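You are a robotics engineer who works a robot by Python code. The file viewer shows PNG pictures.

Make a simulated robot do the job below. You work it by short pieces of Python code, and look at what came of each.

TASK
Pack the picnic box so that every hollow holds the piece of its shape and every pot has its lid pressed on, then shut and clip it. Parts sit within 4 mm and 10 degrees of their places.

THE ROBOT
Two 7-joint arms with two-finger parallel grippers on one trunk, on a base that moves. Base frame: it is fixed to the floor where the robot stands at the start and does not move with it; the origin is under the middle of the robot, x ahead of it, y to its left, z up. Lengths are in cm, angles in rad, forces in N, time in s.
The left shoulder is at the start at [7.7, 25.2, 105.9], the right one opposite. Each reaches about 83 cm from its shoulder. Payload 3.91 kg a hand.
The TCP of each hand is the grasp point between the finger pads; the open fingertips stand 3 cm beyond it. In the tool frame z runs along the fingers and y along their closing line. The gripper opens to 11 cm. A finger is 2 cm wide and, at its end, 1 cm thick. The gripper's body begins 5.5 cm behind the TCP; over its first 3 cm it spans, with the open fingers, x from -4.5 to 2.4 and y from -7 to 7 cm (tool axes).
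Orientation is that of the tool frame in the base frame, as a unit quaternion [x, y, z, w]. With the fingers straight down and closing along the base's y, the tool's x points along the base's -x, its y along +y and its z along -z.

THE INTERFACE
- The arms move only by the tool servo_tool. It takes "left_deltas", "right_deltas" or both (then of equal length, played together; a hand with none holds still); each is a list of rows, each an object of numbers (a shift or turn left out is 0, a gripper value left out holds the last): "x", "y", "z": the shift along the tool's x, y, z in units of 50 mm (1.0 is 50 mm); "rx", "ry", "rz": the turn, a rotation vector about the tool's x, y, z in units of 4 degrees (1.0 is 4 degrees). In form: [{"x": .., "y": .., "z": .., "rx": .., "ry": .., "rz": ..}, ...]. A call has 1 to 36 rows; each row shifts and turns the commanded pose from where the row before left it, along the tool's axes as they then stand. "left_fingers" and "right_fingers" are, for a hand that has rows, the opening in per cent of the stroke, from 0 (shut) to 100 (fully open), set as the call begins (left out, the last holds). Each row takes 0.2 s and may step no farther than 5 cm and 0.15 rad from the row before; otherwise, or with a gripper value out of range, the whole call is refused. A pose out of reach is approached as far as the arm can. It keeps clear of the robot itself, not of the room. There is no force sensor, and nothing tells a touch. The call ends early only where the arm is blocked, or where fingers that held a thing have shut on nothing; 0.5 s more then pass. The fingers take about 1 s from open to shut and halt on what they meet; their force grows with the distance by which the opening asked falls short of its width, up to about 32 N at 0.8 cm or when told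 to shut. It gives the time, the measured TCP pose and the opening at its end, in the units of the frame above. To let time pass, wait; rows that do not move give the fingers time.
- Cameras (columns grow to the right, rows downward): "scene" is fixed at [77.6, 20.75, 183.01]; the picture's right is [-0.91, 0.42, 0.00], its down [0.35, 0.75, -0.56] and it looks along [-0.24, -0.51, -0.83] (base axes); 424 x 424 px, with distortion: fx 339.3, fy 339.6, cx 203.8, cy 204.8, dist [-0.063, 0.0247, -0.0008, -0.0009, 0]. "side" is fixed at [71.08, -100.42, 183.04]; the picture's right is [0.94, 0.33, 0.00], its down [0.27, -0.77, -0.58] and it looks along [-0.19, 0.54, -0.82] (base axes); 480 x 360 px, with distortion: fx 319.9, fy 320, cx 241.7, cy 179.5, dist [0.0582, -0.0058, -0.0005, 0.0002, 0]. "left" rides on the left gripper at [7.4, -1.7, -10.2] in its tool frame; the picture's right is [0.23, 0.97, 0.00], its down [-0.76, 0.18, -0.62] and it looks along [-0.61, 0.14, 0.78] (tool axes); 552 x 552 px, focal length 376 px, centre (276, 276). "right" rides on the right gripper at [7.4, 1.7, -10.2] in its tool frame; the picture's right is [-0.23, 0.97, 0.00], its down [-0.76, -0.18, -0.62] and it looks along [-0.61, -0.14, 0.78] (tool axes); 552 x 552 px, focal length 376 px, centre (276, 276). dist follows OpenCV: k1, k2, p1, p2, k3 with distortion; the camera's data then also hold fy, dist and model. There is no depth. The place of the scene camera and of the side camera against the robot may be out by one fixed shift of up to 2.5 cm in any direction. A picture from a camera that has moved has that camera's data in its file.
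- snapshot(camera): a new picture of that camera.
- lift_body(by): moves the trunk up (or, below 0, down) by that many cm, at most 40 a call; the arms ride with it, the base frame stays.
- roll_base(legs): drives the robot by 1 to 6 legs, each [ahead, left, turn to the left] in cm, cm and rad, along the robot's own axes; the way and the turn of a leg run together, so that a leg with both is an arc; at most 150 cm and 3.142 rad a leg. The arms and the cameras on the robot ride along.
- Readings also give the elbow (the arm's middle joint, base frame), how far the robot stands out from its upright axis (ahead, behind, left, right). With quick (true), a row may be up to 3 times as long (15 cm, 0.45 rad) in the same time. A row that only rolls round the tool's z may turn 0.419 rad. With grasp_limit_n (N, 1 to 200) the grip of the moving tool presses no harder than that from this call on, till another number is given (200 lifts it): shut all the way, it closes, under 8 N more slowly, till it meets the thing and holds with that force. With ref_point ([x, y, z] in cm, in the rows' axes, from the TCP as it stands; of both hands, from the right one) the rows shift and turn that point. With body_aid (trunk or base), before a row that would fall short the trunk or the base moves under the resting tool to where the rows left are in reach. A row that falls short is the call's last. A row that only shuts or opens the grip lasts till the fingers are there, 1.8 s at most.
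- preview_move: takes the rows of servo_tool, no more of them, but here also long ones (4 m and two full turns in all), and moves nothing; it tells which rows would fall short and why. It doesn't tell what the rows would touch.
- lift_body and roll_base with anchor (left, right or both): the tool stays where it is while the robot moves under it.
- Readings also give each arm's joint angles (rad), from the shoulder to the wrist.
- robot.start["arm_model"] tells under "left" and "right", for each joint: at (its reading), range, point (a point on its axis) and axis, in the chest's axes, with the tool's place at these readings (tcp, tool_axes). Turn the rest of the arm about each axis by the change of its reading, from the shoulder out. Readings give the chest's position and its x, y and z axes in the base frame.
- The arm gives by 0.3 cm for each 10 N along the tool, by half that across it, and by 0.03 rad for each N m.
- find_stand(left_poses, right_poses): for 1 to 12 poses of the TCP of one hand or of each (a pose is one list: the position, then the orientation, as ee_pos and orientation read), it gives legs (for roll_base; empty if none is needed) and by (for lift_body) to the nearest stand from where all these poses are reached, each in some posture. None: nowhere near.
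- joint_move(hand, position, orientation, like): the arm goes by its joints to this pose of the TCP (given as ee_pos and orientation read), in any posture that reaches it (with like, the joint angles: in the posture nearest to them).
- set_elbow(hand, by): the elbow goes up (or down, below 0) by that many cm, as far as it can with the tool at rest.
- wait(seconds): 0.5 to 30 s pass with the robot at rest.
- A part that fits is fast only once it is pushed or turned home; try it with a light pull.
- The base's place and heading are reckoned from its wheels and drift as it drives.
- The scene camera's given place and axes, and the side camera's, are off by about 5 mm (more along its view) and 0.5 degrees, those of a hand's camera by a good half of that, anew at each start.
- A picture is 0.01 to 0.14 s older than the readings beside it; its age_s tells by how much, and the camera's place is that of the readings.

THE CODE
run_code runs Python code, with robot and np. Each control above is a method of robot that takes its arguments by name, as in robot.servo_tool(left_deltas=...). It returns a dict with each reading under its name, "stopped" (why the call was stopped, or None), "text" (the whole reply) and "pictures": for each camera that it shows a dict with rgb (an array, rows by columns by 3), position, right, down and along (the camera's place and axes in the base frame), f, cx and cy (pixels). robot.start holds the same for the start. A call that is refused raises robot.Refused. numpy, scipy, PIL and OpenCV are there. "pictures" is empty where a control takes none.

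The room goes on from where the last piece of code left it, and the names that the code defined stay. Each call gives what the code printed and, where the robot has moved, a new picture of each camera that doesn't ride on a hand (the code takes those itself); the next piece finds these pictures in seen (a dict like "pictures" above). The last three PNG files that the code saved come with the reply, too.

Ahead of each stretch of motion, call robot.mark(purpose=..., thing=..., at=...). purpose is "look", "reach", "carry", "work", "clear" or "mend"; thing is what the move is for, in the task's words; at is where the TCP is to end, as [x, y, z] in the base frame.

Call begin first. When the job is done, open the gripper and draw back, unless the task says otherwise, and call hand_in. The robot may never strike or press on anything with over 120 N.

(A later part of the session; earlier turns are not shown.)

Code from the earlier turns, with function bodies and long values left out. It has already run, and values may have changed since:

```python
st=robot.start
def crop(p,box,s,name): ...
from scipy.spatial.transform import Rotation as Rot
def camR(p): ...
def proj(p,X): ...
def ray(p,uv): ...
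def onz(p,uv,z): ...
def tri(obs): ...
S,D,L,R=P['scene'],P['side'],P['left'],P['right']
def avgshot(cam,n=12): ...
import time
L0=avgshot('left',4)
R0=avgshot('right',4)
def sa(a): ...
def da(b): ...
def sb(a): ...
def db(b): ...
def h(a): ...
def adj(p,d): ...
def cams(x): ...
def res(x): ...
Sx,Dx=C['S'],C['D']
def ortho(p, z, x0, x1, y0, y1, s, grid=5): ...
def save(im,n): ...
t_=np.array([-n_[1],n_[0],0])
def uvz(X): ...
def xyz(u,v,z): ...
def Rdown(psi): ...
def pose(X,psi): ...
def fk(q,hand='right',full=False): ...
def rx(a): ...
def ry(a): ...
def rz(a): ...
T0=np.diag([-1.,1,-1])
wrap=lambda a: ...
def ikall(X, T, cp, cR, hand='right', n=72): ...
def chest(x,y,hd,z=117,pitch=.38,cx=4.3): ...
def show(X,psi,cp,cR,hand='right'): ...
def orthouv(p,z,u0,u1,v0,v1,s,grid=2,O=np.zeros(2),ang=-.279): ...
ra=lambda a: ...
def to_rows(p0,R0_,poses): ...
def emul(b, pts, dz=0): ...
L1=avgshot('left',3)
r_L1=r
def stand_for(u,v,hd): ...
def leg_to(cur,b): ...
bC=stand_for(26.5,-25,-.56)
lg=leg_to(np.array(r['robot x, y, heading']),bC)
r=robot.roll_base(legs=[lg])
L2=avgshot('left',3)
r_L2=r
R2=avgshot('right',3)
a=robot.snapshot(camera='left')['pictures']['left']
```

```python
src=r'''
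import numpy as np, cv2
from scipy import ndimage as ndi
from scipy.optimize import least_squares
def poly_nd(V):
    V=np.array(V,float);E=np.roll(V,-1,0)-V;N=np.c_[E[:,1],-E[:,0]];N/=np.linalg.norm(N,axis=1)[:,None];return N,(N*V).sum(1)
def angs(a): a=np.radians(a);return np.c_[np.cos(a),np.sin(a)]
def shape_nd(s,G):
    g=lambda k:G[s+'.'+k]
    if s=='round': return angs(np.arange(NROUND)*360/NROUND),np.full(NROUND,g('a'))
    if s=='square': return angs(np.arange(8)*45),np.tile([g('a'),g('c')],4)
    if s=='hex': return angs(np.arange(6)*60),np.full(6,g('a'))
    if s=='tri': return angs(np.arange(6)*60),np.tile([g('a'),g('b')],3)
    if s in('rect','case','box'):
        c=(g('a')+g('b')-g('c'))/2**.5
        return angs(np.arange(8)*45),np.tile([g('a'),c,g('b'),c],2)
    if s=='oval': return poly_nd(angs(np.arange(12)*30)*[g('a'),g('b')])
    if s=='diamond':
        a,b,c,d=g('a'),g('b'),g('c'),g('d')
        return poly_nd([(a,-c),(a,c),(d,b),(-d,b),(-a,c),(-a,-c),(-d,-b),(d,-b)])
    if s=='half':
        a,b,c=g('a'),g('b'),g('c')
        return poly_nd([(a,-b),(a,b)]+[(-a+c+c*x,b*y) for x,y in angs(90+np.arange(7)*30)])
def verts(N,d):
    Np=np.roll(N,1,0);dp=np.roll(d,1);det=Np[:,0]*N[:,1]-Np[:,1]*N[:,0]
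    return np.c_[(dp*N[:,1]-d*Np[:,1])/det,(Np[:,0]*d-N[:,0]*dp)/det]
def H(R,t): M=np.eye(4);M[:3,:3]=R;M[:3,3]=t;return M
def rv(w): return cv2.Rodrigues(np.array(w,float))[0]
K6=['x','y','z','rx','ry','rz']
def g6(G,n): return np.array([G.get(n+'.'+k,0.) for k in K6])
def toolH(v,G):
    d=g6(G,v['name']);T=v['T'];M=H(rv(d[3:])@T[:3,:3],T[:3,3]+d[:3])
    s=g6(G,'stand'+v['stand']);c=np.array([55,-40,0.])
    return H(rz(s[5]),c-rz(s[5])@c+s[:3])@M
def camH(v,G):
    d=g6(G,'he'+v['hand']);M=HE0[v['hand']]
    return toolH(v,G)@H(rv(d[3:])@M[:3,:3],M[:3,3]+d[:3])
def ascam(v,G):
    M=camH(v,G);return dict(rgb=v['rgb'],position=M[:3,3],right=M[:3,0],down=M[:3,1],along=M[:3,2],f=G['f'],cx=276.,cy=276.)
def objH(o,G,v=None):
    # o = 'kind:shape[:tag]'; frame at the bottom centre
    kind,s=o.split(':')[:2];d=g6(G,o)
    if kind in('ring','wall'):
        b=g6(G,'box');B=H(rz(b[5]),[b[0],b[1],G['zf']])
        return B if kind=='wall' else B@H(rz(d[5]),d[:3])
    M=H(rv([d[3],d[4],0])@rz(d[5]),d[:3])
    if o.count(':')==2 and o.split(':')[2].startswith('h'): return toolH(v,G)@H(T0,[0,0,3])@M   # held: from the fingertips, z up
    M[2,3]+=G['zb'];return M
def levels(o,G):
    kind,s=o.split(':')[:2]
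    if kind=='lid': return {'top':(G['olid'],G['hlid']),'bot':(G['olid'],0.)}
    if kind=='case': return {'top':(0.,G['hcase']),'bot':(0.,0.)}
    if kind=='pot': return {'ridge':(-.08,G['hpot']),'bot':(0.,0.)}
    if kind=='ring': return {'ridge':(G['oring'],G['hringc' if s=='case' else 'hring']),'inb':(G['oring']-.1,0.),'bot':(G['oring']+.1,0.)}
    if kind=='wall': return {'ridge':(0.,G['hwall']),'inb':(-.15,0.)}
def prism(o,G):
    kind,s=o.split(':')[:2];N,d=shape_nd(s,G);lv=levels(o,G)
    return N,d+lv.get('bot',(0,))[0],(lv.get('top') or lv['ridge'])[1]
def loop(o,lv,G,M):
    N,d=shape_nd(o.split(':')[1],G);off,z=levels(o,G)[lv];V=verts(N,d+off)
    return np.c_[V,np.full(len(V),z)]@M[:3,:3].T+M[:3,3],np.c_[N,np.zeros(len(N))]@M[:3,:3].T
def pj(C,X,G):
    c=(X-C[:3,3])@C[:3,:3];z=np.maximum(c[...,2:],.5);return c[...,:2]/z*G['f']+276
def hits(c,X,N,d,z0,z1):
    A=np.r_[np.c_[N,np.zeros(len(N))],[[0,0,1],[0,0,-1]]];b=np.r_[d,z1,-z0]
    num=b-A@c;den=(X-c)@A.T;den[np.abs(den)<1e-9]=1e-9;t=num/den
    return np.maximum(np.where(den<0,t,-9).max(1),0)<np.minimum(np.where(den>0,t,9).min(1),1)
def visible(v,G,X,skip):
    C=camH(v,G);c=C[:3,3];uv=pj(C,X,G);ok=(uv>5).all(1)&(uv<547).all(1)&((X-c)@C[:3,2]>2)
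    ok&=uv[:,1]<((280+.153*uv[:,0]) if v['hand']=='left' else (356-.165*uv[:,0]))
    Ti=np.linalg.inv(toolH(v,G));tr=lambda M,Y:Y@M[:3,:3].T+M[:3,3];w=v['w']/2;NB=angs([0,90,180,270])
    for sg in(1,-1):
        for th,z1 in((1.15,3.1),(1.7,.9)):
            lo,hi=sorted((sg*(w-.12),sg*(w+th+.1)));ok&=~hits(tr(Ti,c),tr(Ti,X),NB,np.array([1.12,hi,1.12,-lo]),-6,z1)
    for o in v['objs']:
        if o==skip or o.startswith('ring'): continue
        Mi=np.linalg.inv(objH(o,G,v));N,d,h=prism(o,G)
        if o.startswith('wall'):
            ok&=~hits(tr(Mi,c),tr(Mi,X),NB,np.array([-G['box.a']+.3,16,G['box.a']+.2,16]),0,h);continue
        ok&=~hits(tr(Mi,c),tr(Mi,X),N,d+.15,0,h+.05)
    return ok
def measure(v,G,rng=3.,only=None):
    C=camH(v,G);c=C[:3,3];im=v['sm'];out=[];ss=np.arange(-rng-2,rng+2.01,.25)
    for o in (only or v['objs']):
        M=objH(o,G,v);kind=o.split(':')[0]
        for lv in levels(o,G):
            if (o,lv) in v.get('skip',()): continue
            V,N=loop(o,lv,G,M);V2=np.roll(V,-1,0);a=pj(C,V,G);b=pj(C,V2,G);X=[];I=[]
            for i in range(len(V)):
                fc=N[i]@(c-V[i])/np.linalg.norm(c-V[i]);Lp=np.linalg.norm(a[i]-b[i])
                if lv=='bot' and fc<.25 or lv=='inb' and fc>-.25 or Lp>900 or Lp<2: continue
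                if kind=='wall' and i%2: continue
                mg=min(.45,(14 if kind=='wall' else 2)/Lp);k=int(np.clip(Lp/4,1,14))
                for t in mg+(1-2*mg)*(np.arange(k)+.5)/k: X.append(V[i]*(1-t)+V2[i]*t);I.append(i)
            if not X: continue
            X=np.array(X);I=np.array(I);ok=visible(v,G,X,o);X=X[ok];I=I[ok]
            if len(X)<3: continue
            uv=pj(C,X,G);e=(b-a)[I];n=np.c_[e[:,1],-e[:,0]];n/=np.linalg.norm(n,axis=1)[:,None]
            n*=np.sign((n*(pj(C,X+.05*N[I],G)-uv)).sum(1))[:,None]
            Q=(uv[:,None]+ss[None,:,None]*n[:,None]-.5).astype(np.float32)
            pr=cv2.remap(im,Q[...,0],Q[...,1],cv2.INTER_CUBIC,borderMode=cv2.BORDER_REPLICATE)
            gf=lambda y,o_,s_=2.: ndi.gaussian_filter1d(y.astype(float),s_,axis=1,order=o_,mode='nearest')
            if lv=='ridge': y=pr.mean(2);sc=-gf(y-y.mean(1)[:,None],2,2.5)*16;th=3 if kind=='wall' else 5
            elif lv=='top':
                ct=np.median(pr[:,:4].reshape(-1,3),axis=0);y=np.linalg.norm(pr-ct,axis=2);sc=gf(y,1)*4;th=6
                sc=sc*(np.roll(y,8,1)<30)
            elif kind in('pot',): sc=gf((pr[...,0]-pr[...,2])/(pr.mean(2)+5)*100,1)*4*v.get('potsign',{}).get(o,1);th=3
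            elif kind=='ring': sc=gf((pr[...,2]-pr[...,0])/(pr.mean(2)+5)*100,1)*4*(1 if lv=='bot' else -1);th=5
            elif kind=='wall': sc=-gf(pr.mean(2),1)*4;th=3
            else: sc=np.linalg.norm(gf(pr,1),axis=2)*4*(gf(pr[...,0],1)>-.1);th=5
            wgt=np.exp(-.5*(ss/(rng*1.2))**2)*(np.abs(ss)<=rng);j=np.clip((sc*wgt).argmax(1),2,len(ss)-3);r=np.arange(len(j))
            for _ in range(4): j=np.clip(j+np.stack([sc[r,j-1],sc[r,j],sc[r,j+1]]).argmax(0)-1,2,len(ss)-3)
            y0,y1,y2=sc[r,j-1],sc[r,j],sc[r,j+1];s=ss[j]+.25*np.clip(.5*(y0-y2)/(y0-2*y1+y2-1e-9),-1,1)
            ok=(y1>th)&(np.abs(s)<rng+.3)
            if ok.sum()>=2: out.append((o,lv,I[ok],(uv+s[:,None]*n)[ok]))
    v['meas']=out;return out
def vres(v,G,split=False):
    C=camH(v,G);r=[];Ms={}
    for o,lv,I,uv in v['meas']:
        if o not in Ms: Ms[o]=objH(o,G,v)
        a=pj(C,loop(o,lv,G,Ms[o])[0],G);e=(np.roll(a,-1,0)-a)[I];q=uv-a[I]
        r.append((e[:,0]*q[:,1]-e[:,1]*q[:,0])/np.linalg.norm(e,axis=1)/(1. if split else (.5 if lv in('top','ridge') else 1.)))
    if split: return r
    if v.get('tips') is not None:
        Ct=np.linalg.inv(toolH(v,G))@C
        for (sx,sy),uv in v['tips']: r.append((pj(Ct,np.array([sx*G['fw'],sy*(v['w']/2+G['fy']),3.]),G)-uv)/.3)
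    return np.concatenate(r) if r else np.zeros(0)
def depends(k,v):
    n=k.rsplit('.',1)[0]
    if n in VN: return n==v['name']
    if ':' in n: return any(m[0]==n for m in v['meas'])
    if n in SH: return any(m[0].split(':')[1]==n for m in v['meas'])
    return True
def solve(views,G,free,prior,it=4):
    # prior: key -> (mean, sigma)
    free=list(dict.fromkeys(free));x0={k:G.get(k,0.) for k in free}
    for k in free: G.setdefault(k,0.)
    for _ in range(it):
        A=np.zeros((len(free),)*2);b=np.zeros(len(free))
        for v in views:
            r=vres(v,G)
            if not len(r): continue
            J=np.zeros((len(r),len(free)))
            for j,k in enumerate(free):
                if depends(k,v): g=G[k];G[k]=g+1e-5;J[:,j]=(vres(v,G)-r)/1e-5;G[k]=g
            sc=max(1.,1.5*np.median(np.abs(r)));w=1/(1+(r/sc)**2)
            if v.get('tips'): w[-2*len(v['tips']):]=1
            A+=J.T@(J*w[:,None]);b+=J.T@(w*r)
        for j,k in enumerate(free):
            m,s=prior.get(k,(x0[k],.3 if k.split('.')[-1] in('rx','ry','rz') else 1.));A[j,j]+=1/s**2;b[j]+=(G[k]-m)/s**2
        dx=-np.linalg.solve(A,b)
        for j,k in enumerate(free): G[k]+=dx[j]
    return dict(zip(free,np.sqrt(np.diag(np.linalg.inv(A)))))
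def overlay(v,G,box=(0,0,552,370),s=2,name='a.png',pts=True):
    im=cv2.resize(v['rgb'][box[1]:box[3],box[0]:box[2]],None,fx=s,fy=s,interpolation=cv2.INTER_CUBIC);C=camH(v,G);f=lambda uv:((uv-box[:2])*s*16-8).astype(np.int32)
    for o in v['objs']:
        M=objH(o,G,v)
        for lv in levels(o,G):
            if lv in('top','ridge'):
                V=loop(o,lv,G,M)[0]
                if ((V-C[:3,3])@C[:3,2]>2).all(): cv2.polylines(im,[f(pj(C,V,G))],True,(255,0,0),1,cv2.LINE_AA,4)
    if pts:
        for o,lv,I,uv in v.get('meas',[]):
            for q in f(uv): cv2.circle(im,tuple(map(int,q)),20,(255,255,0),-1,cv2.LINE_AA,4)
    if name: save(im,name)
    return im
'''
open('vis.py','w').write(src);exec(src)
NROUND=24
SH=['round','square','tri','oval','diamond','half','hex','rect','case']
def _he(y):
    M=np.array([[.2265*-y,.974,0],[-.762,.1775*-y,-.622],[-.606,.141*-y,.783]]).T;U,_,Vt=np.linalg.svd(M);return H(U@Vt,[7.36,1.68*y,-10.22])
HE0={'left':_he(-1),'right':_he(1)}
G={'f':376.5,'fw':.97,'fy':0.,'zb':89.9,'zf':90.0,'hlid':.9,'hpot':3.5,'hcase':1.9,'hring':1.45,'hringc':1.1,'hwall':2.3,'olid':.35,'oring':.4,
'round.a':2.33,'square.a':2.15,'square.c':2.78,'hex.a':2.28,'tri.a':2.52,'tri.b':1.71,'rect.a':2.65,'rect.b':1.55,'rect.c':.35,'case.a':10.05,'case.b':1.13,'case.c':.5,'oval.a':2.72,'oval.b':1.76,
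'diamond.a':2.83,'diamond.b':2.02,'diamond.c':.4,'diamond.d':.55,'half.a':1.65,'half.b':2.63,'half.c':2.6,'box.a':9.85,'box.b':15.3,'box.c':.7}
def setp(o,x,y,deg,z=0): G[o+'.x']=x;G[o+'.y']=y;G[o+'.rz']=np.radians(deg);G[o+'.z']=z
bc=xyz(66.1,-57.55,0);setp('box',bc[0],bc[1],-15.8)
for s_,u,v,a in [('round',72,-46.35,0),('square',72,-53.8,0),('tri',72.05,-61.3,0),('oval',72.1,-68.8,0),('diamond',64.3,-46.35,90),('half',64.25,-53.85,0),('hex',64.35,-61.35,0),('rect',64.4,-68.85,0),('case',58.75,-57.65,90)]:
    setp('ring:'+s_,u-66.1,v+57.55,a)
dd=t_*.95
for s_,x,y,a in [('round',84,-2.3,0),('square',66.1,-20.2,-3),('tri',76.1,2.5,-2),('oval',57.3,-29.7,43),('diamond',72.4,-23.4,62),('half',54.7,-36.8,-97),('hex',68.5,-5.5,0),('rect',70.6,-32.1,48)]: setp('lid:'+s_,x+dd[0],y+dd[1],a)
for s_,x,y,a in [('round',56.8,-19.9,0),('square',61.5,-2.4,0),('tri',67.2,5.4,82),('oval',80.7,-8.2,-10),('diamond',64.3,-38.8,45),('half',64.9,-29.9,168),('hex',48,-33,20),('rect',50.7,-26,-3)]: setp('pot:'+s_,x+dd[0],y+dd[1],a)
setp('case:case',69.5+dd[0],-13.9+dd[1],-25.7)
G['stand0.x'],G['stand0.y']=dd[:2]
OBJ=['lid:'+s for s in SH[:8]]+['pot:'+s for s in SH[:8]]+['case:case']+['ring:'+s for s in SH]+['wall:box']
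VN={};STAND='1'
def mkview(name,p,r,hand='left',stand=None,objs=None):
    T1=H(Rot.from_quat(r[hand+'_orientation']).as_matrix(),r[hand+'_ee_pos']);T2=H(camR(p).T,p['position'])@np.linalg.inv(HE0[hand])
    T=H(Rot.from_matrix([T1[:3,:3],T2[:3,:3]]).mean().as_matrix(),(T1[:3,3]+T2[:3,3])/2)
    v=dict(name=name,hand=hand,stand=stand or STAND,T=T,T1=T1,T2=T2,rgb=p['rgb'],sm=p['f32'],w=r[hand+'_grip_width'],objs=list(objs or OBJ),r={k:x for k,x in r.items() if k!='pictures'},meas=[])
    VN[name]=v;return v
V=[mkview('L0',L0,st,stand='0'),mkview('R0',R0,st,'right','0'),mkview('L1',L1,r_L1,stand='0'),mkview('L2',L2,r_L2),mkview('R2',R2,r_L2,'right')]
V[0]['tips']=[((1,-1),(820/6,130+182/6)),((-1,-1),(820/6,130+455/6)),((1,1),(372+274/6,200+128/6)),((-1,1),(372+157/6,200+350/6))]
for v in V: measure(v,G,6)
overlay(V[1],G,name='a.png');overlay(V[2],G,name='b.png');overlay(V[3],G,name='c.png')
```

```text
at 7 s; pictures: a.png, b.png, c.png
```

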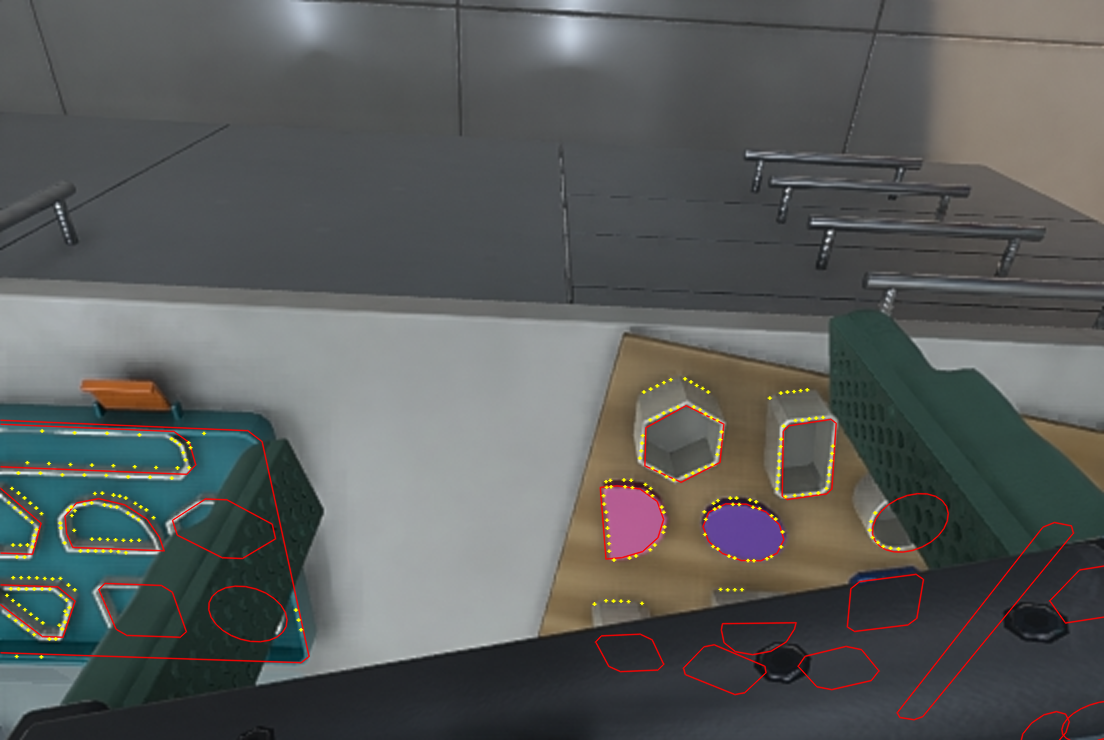

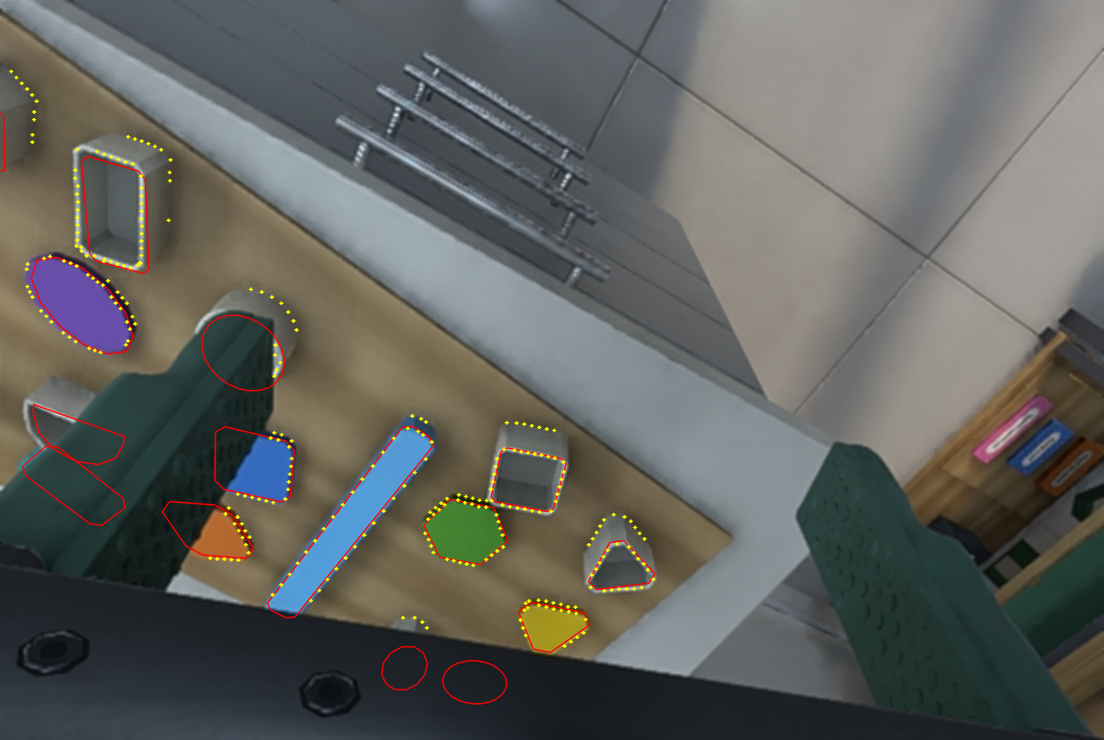

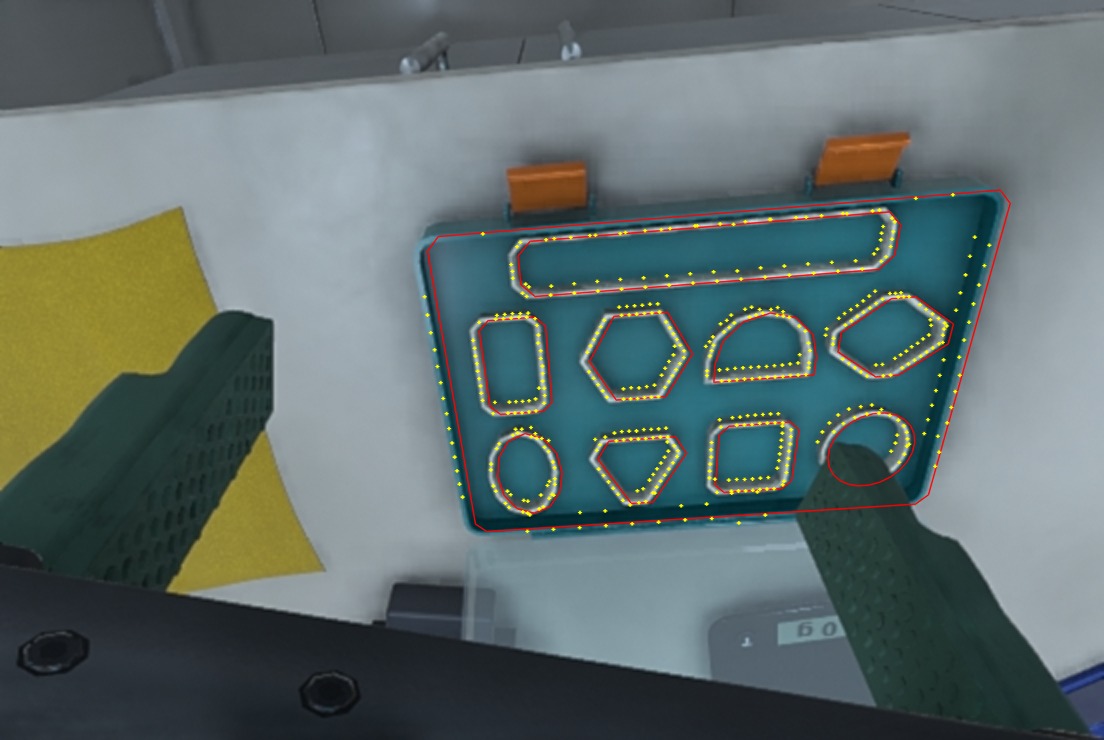

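```python
PR={}
def vprior(v,sp=.07,sr=.0012):
    for k in K6: PR[v['name']+'.'+k]=(0,sp if k in 'xyz' else sr)
    return [v['name']+'.'+k for k in K6]
for hnd in('left','right'):
    for k in K6: PR['he'+hnd+'.'+k]=(0,.25 if k in 'xyz' else .005)
PR['fw']=(.97,.05);PR['fy']=(0,.04)
SHP=[k for k in G if k.split('.')[0] in SH]+['box.a','box.b','hlid','hpot','hcase','hring','hringc','hwall','olid','oring']
for k in SHP: PR[k]=(G[k],.15)
def okeys(o): return [o+'.x',o+'.y']+([] if 'round' in o else [o+'.rz'])
def allfree(views):
    f=SHP+['zb','zf','fw','fy','box.x','box.y','box.rz']+['he'+h_+'.'+k for h_ in('left','right') for k in K6]
    for v in views:
        f+=vprior(v)
        if v['stand']!='1': f+=['stand'+v['stand']+'.'+k for k in('x','y','rz')]
        for o in v['objs']:
            if o.startswith('ring'): f+=[o+'.x',o+'.y']
            elif not o.startswith('wall'): f+=okeys(o)
    return f
def rep(views):
    for v in views:
        r=vres(v,G,True);print(v['name'],sum(map(len,r)),'med px %.2f'%np.median(np.abs(np.concatenate(r))),g6(G,v['name']))
t=time.time()
for rng in(5,3,2):
    for v in V: measure(v,G,rng)
    sd=solve(V,G,allfree(V),PR,3)
print(time.time()-t);rep(V)
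def pr(keys): print(', '.join('%s %.3f(%.3f)'%(k,G[k],sd.get(k,0)) for k in keys))
pr(SHP+['zb','zf','fw','fy']);print(g6(G,'heleft'),g6(G,'heright'),g6(G,'stand0'))

CMD={'left':(V[3]['T'][:3,3].copy(),Rot.from_matrix(V[3]['T'][:3,:3])),'right':(V[4]['T'][:3,3].copy(),Rot.from_matrix(V[4]['T'][:3,:3]))}
def plan(p0,Rs,wps,vmax=4.5,acc=1.2,vend=.5,blend=3.,wmax=.135):
    # smooth path through waypoints (pos, Rot); returns the poses of the rows
    Ps=[np.array(p0,float)]+[np.array(w[0],float) for w in wps];Rr=[Rs]+[w[1] for w in wps]
    k=vmax/wmax;Ls=[max(np.linalg.norm(Ps[i+1]-Ps[i]),k*(Rr[i].inv()*Rr[i+1]).magnitude(),1e-6) for i in range(len(wps))];cum=np.r_[0,np.cumsum(Ls)]
    def lin(s):
        i=min(np.searchsorted(cum,s,'right')-1,len(Ls)-1);t=(s-cum[i])/Ls[i]
        return Ps[i]+t*(Ps[i+1]-Ps[i]),Rr[i]*Rot.from_rotvec(t*(Rr[i].inv()*Rr[i+1]).as_rotvec())
    def at(s):
        for i in range(1,len(Ls)):
            b=min(blend,Ls[i-1]/2,Ls[i]/2)
            if abs(s-cum[i])<b:
                t=(s-cum[i]+b)/(2*b);A=lin(cum[i]-b);B=lin(cum[i]+b)
                return (1-t)**2*A[0]+2*t*(1-t)*Ps[i]+t*t*B[0],Rr[i]*Rot.from_rotvec((1-t)**2*(Rr[i].inv()*A[1]).as_rotvec()+t*t*(Rr[i].inv()*B[1]).as_rotvec())
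        return lin(s)
    for n in range(1,200):
        i=np.arange(n);sp=np.minimum(np.minimum(acc*(i+.7),vend+acc*.7*(n-1-i)),vmax)
        if sp.sum()>=cum[-1]: break
    return [at(s) for s in np.cumsum(sp)*cum[-1]/sp.sum()]
LAST={}
def psi_of(Rr): m=Rr.as_matrix();return np.degrees(np.arctan2(-m[1,0],-m[0,0]))
def go(wps,hand='left',fing=None,prev=False,pad=0,extra={},**kw):
    global LAST
    wps=[(w[0],Rdown(w[1]) if np.isscalar(w[1]) else w[1]) for w in wps]
    poses=plan(*CMD[hand],wps,**kw) if wps else [CMD[hand]]
    poses=poses+[poses[-1]]*pad
    rows=to_rows(*CMD[hand],poses)
    if wps:
        t=robot.preview_move(**{hand+'_deltas':rows})['text']
        if prev or 'every row' not in t:
            print(len(rows),'rows; preview:',t)
            if prev: return
            raise RuntimeError('out of reach')
    a={hand+'_deltas':rows,**extra}
    if fing is not None: a[hand+'_fingers']=float(np.clip(fing/11*100,0,100))
    r=robot.servo_tool(**a);CMD[hand]=poses[-1];LAST=r
    e=np.array(r[hand+'_ee_pos'])-CMD[hand][0];w=(Rot.from_quat(r[hand+'_orientation'])*CMD[hand][1].inv()).as_rotvec()
    print('t',r['time'],'rows',len(rows),'stopped',r['stopped'],'pos',r[hand+'_ee_pos'],'err',e.round(2),w.round(3),'grip',r[hand+'_grip_width'],'elbow',r[hand+'_elbow'],'q',r[hand+'_joint angles'],'chest',r['chest position'],'base',r['robot x, y, heading'])
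    if r['stopped']: print(r['text']);raise RuntimeError('stopped')
    return r
def look(name,hand='left',objs=None):
    v=mkview(name,avgshot(hand,3),LAST,hand,objs=objs);v['cmd']=CMD[hand];V.append(v);return v
lp=g6(G,'lid:square');print(lp)
robot.mark(purpose='reach',thing='square lid',at=[lp[0],lp[1],93.1])
go([(np.r_[lp[:2],101],np.degrees(lp[5]))],fing=7.4)
v=look('a1');measure(v,G,6);overlay(v,G)
```

```text
6.8346779346466064
L0 118 med px 0.14 [-0.009  0.04  -0.028  0.    -0.    -0.   ]
R0 284 med px 0.12 [-0.009 -0.013  0.016 -0.    -0.    -0.   ]
L1 295 med px 0.13 [ 0.017 -0.027  0.014 -0.    -0.     0.   ]
L2 492 med px 0.14 [ 0.001 -0.005 -0.016  0.     0.     0.   ]
R2 58 med px 0.13 [ 0.006  0.007  0.014  0.    -0.    -0.   ]
round.a 2.319(0.028), square.a 2.186(0.011), square.c 2.816(0.020), hex.a 2.319(0.011), tri.a 2.536(0.022), tri.b 1.740(0.013), rect.a 2.681(0.014), rect.b 1.588(0.009), rect.c 0.398(0.024), case.a 10.029(0.038), case.b 1.191(0.010), case.c 0.489(0.026), oval.a 2.787(0.023), oval.b 1.833(0.017), diamond.a 2.826(0.029), diamond.b 2.070(0.026), diamond.c 0.418(0.034), diamond.d 0.581(0.050), half.a 1.674(0.015), half.b 2.701(0.021), half.c 2.513(0.087), box.a 9.746(0.042), box.b 15.391(0.060), hlid 0.747(0.029), hpot 3.273(0.030), hcase 1.753(0.071), hring 1.148(0.022), hringc 1.008(0.040), hwall 2.087(0.047), olid 0.324(0.011), oring 0.337(0.012), zb 90.570(0.175), zf 90.625(0.192), fw 0.935(0.009), fy -0.017(0.034)
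[-0.248 -0.158  0.044 -0.002 -0.    -0.003] [ 0.097 -0.044 -0.383 -0.003 -0.004  0.002] [-0.207  0.865  0.     0.     0.     0.004]
[ 65.821 -19.309   0.      0.      0.     -0.076]
t 11.4 rows 21 stopped None pos [65.99, -19.36, 100.84] err [ 0.17 -0.05 -0.16] [-0.004 -0.002 -0.   ] grip 7.41 elbow [38.62, -5.42, 118.32] q [2.037, 1.574, -1.599, 1.553, 1.574, -1.621, 0.487] chest [2.17, -51.5, 118.91] base [-0.75, -50.03, -0.582]
at 11 s; pictures: scene, side, a.png
```

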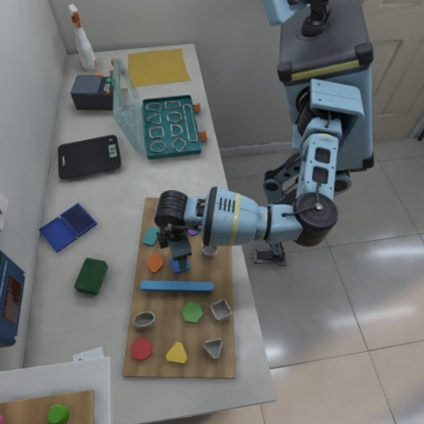

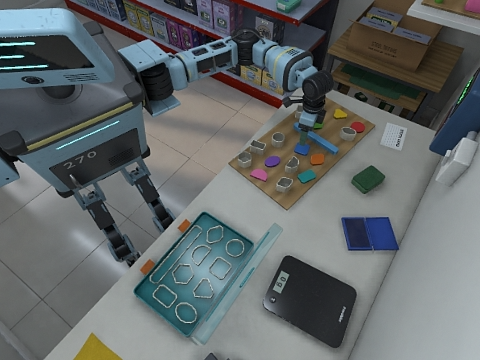

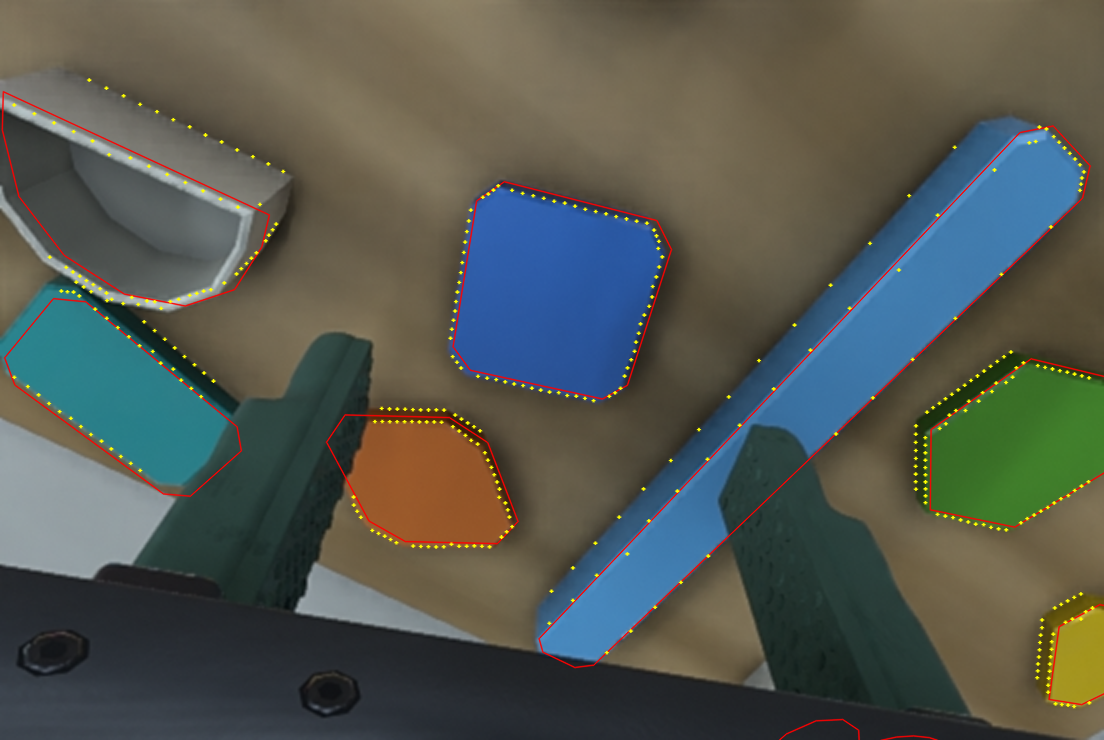

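```python
for rng in(9,6,3,2):
    for w in V: measure(w,G,rng if w is v else min(rng,3))
    sd=solve(V,G,allfree(V),PR,3)
rep(V);pr(SHP+['zb','zf','fw','fy']);print(g6(G,'heleft'),g6(G,'heright'),g6(G,'stand0'))
overlay(v,G)
def tipuv(v):
    Ct=np.linalg.inv(toolH(v,G))@camH(v,G)
    return [((sx,sy),pj(Ct,np.array([sx*G['fw'],sy*(v['w']/2+G['fy']),3.]),G)) for sy in(-1,1) for sx in(1,-1)]
print(tipuv(v))
def enh(v,box,s,g=.6):
    im=cv2.resize(v['sm'][box[1]:box[3],box[0]:box[2]],None,fx=s,fy=s,interpolation=cv2.INTER_CUBIC);return (np.clip(im/200,0,1)**g*255).astype(np.uint8)
save(np.hstack([enh(v,(140,155,200,235),10),enh(v,(350,195,410,275),10)]),'b.png')
save(enh(v,(0,20,350,290),3.4,.8),'c.png')
```

```text
L0 118 med px 0.13 [ 0.002  0.035 -0.052  0.001 -0.    -0.   ]
R0 286 med px 0.14 [-0.017 -0.036  0.01  -0.    -0.    -0.   ]
L1 297 med px 0.15 [ 0.015  0.001  0.002  0.    -0.001  0.   ]
L2 493 med px 0.15 [ 0.004 -0.022 -0.005  0.    -0.    -0.   ]
R2 58 med px 0.17 [ 0.017  0.017  0.016  0.    -0.    -0.   ]
a1 398 med px 0.18 [-0.022  0.005  0.029 -0.001  0.001 -0.   ]
round.a 2.333(0.026), square.a 2.192(0.008), square.c 2.831(0.011), hex.a 2.329(0.008), tri.a 2.554(0.017), tri.b 1.751(0.011), rect.a 2.694(0.012), rect.b 1.586(0.008), rect.c 0.394(0.019), case.a 10.028(0.026), case.b 1.205(0.007), case.c 0.489(0.017), oval.a 2.797(0.021), oval.b 1.848(0.015), diamond.a 2.816(0.020), diamond.b 2.102(0.014), diamond.c 0.424(0.021), diamond.d 0.582(0.023), half.a 1.690(0.009), half.b 2.680(0.017), half.c 2.533(0.056), box.a 9.739(0.031), box.b 15.367(0.042), hlid 0.771(0.014), hpot 3.238(0.024), hcase 1.811(0.027), hring 1.149(0.021), hringc 0.998(0.039), hwall 2.104(0.050), olid 0.316(0.006), oring 0.326(0.010), zb 90.510(0.127), zf 90.644(0.149), fw 0.936(0.009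), fy -0.015(0.034)
[-0.23  -0.092  0.031  0.001 -0.001 -0.001] [ 0.155 -0.153 -0.336 -0.003 -0.005  0.004] [-0.145  0.85   0.     0.     0.     0.004]
[((1, -1), array([187.202, 171.33 ])), ((-1, -1), array([183.208, 215.22 ])), ((1, 1), array([375.679, 212.194])), ((-1, 1), array([358.547, 250.331]))]
at 11 s; pictures: a.png, b.png, c.png
```

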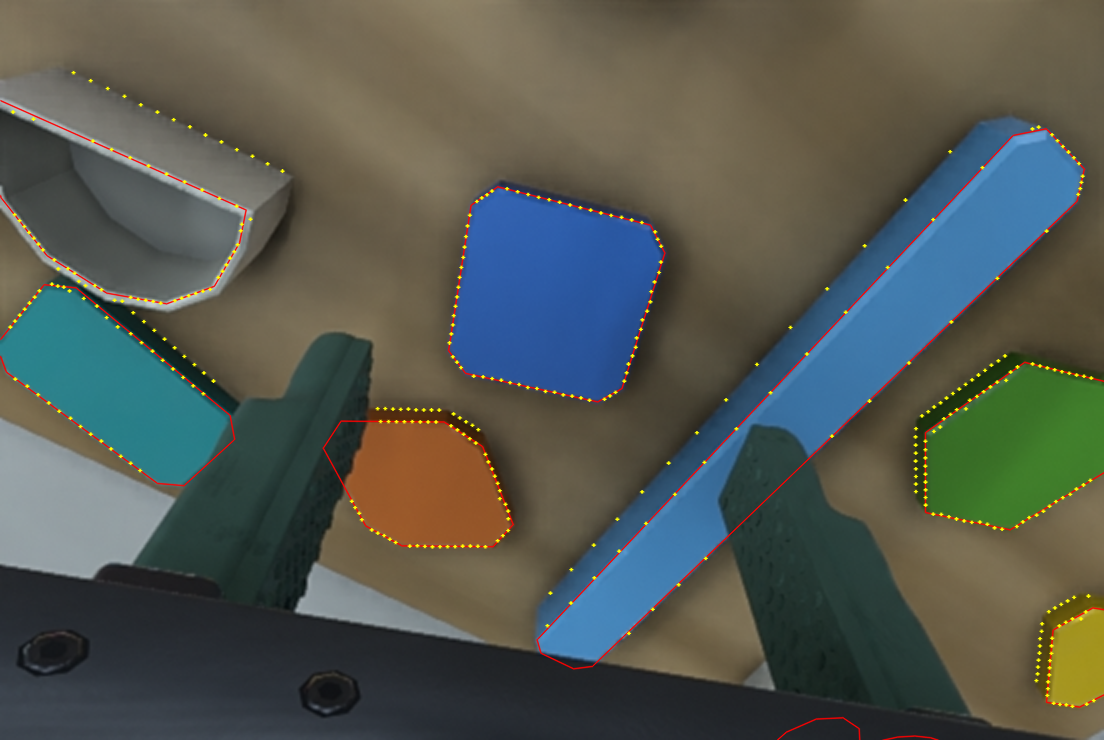

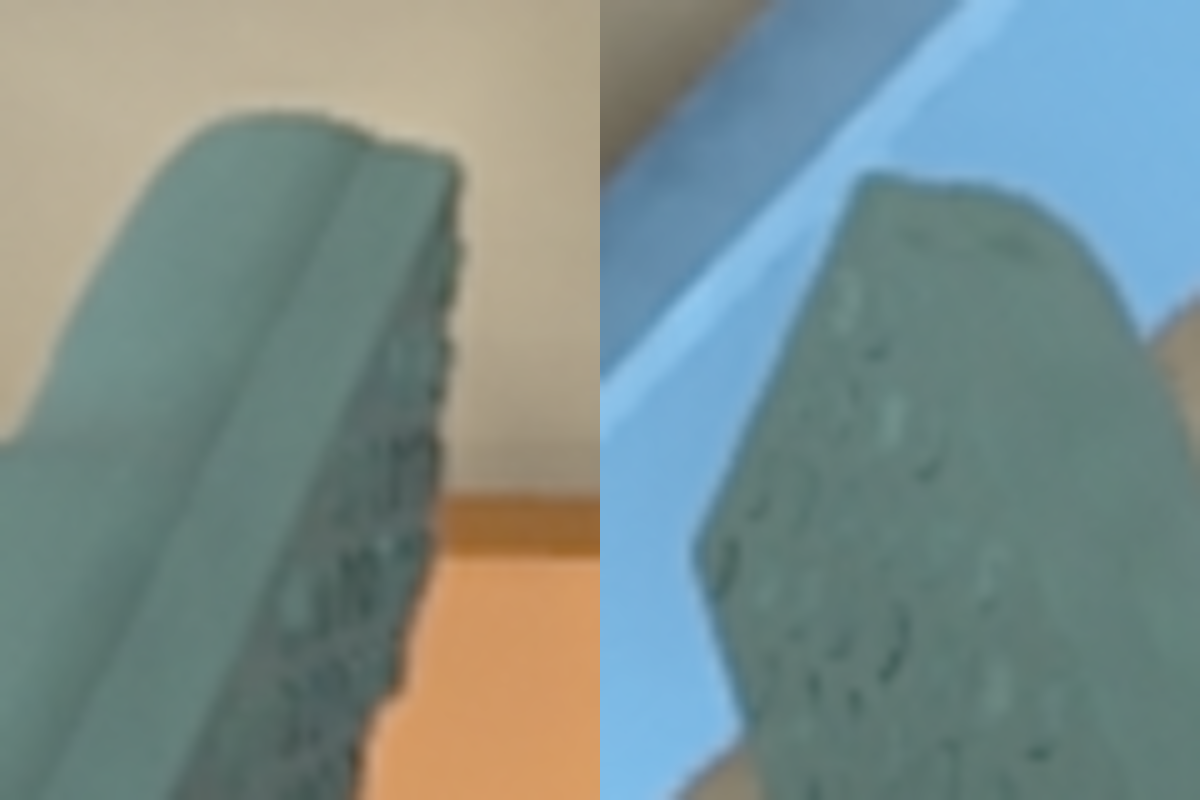

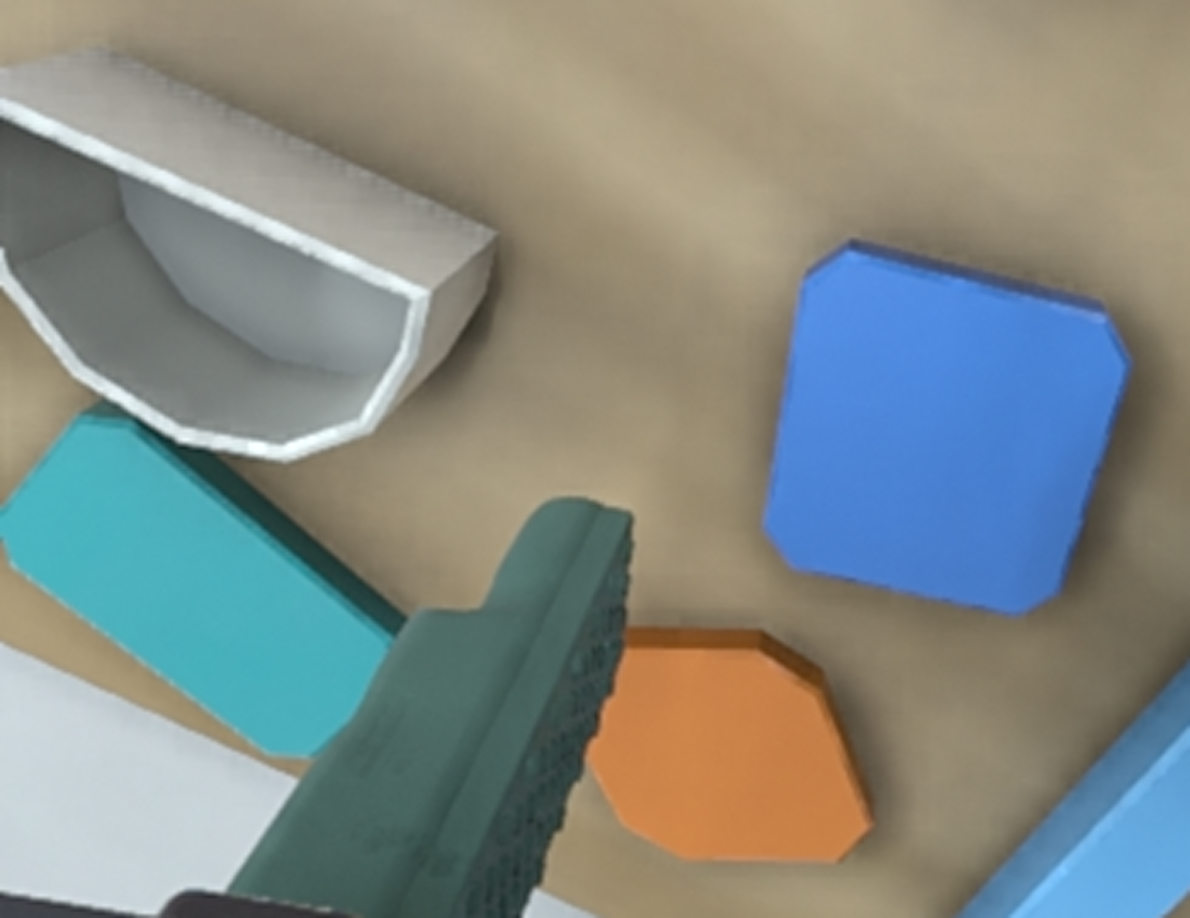

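```python
src=src.replace("(.5 if lv in('top','ridge') else 1.)","(2. if o.startswith('case') else .5 if lv in('top','ridge') else 1.)");exec(src)
v['tips']=[((1,-1),(186.1,170.9)),((1,1),(376.1,212.2)),((-1,1),(359.1,250.0))]
def refit(new=(),rngs=(6,3,2),views=None,more=[]):
    global sd
    views=views or V
    for rng in rngs:
        for w in views:
            if any(w is k for k in new) or rng==rngs[-1]: measure(w,G,rng)
        sd=solve(views,G,allfree(views)+more,PR,2)
    rep(views[-4:]);pr(['zb','zf','fy','hlid','hpot','olid']);print('he',g6(G,'heleft'))
refit(rngs=(2,))
def aim(v,X,Rr):
    # command that puts the true tool at (X,Rr), by the offset between command and fitted pose in view v
    T=toolH(v,G);Rr=Rdown(Rr) if np.isscalar(Rr) else Rr
    s=g6(G,'stand'+v['stand'])
    return (v['cmd'][0]+rz(-s[5])@(np.array(X)-T[:3,3]), v['cmd'][1]*Rot.from_matrix(T[:3,:3]).inv()*Rr)
lp=g6(G,'lid:square');print(lp,toolH(v,G)[:3,3]-v['cmd'][0])
go([aim(v,np.r_[lp[:2],G['zb']+3.2],np.degrees(lp[5]))],fing=6.2,vend=.3)
v=look('a2');refit([v]);overlay(v,G);print(tipuv(v))
def intool(o,v):
    M=np.linalg.inv(toolH(v,G)@H(T0,[0,0,3]))@objH(o,G,v);return M[:3,3],np.degrees(Rot.from_matrix(M[:3,:3]).as_euler('XYZ'))
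print(intool('lid:square',v))
save(enh(v,(170,130,390,290),5),'b.png')
```

```text
L1 298 med px 0.18 [ 0.017  0.    -0.003  0.    -0.001  0.   ]
L2 491 med px 0.15 [ 0.01  -0.025 -0.01   0.    -0.    -0.   ]
R2 55 med px 0.16 [ 0.012  0.016  0.018  0.    -0.    -0.   ]
a1 401 med px 0.17 [-0.017  0.009  0.035 -0.001  0.001 -0.   ]
zb 90.644(0.112), zf 90.735(0.136), fy 0.044(0.020), hlid 0.776(0.014), hpot 3.235(0.024), olid 0.318(0.007)
he [-0.167 -0.095 -0.109  0.002 -0.    -0.001]
[ 65.872 -19.459   0.      0.      0.     -0.075] [ 0.094  0.036 -0.044]
t 12.8 rows 6 stopped None pos [65.92, -19.52, 93.92] err [ 0.14 -0.02  0.03] [-0.001 -0.004 -0.001] grip 6.21 elbow [38.67, -6.0, 117.67] q [1.901, 1.557, -1.674, 1.546, 1.569, -1.414, 0.494] chest [2.15, -51.51, 118.91] base [-0.75, -50.03, -0.582]
L2 487 med px 0.15 [ 0.026 -0.027 -0.01   0.    -0.    -0.   ]
R2 64 med px 0.18 [ 0.012  0.017  0.019  0.    -0.    -0.   ]
a1 402 med px 0.17 [-0.019 -0.003  0.07  -0.002  0.001  0.001]
a2 206 med px 0.38 [-0.02   0.013 -0.061  0.002 -0.    -0.001]
zb 90.704(0.094), zf 90.802(0.132), fy 0.045(0.020), hlid 0.777(0.010), hpot 3.231(0.020), olid 0.318(0.006)
he [-0.167 -0.129 -0.106 -0.    -0.    -0.001]
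[((1, -1), array([202.761, 174.668])), ((-1, -1), array([197.609, 218.031])), ((1, 1), array([361.966, 209.096])), ((-1, 1), array([345.752, 247.594]))]
(array([-0.083,  0.021, -0.168]), array([-0.327,  0.142,  0.012]))
at 13 s; pictures: scene, side, a.png, b.png
```

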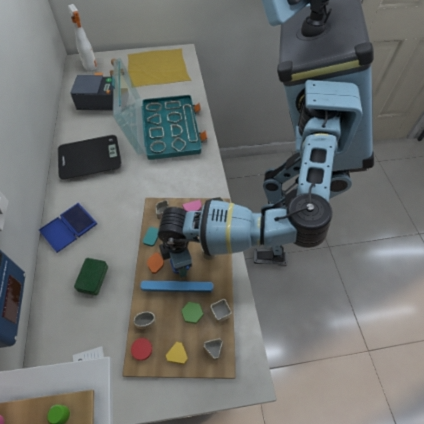

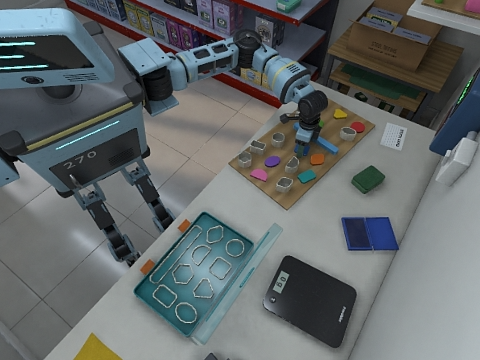

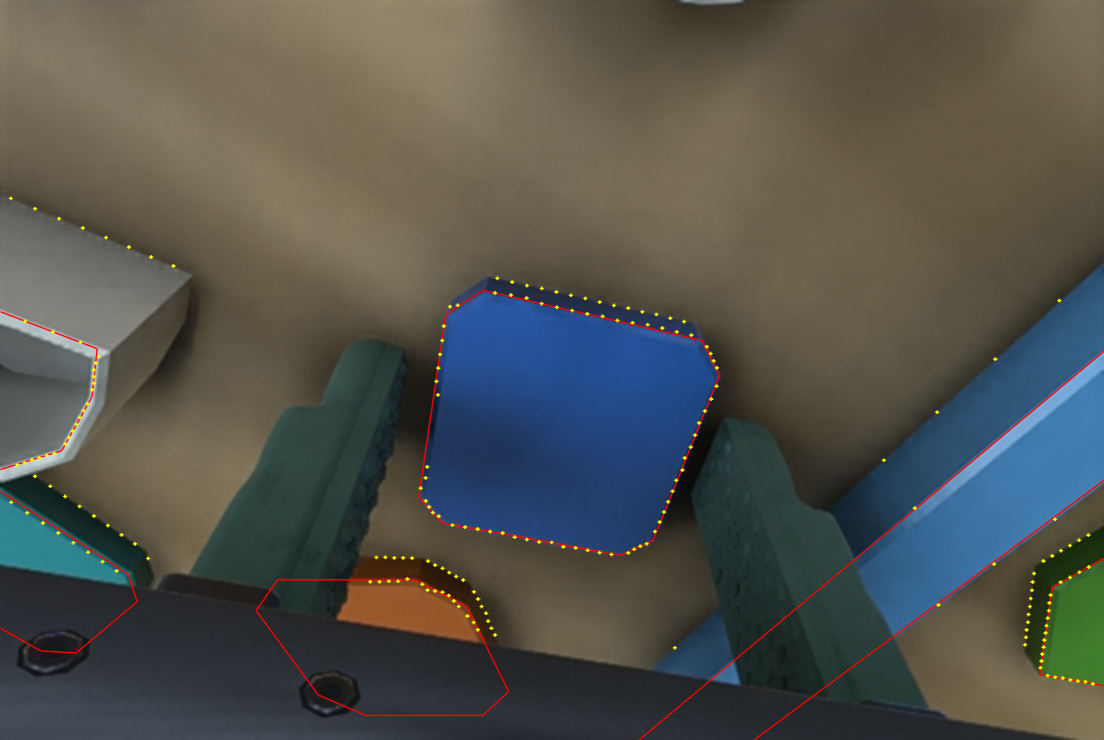

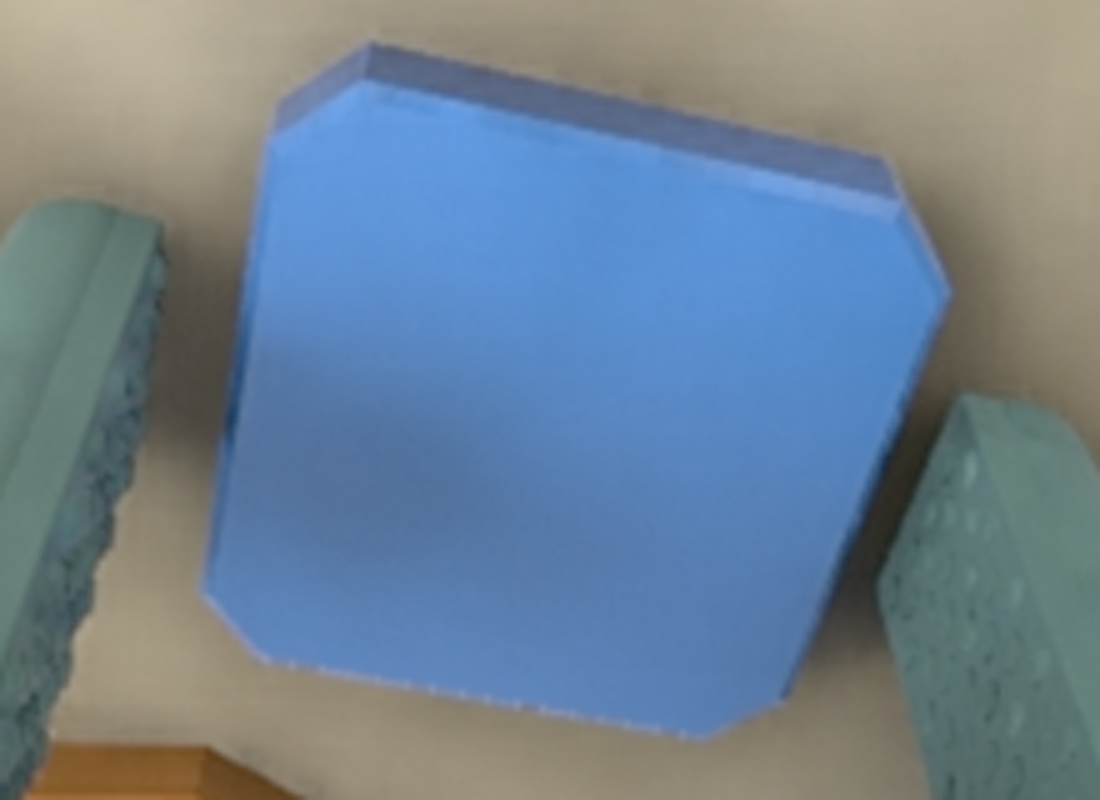

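```python
v['tips']=[((1,-1),(170+164/5,130+221/5)),((1,1),(170+964/5,130+393/5)),((-1,1),(170+877/5,130+585/5))]
def hold(o,v,tag='h'):
    t,e=intool(o,v);n=':'.join(o.split(':')[:2])+':'+tag
    for k,x in zip(K6,[t[0],t[1],t[2],0,0,np.radians(e[2])]): G[n+'.'+k]=x
    PR[n+'.z']=(t[2],.05);PR[n+'.rx']=(0,.005);PR[n+'.ry']=(0,.01)
    OBJ.remove(o);OBJ.append(n);return n
def okeys(o):
    k=[o+'.x',o+'.y']+([] if 'round' in o else [o+'.rz'])
    return k+[o+'.z',o+'.rx',o+'.ry'] if o.count(':')==2 else k
go([],fing=0)
hl=hold('lid:square',v)
pp=g6(G,'pot:square');print(pp)
robot.mark(purpose='carry',thing='square lid',at=[pp[0],pp[1],96.6])
c=CMD['left'][0]
go([(np.r_[c[:2],100],CMD['left'][1]),aim(v,np.r_[pp[:2],102.6],np.degrees(pp[5]))])
v=look('a3');refit([v]);overlay(v,G);print(g6(G,hl),intool('pot:square',v))
```

```text
t 14.2 rows 1 stopped None pos [66.02, -19.46, 93.86] err [ 0.24  0.04 -0.03] [-0.001  0.004 -0.003] grip 4.93 elbow [39.05, -5.75, 117.42] q [1.899, 1.553, -1.672, 1.538, 1.576, -1.419, 0.489] chest [2.15, -51.53, 118.91] base [-0.75, -50.03, -0.582]
[61.302 -1.775  0.     0.     0.     0.016]
t 16.6 rows 10 stopped None pos [61.22, -1.72, 102.48] err [ 0.06  0.04 -0.14] [0.003 0.001 0.004] grip 4.93 elbow [30.46, -0.81, 117.38] q [2.094, 1.843, -1.56, 1.395, 1.506, -1.714, 0.152] chest [2.24, -51.62, 119.0] base [-0.75, -50.03, -0.582]
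R2 70 med px 0.16 [ 0.01   0.015  0.02   0.    -0.    -0.   ]
a1 404 med px 0.18 [-0.017 -0.     0.073 -0.002  0.001  0.001]
a2 205 med px 0.35 [-0.016  0.022 -0.048  0.002 -0.    -0.001]
a3 148 med px 0.28 [-0.015 -0.011  0.001  0.    -0.    -0.001]
zb 90.798(0.063), zf 90.835(0.123), fy 0.060(0.012), hlid 0.775(0.009), hpot 3.221(0.018), olid 0.316(0.006)
he [-0.146 -0.147 -0.149 -0.001 -0.001 -0.001]
[-0.084  0.038 -0.206  0.    -0.     0.007] (array([ 0.146, -0.068, -8.667]), array([-0.11 , -0.334, -0.203]))
at 17 s; pictures: scene, side, a.png
```

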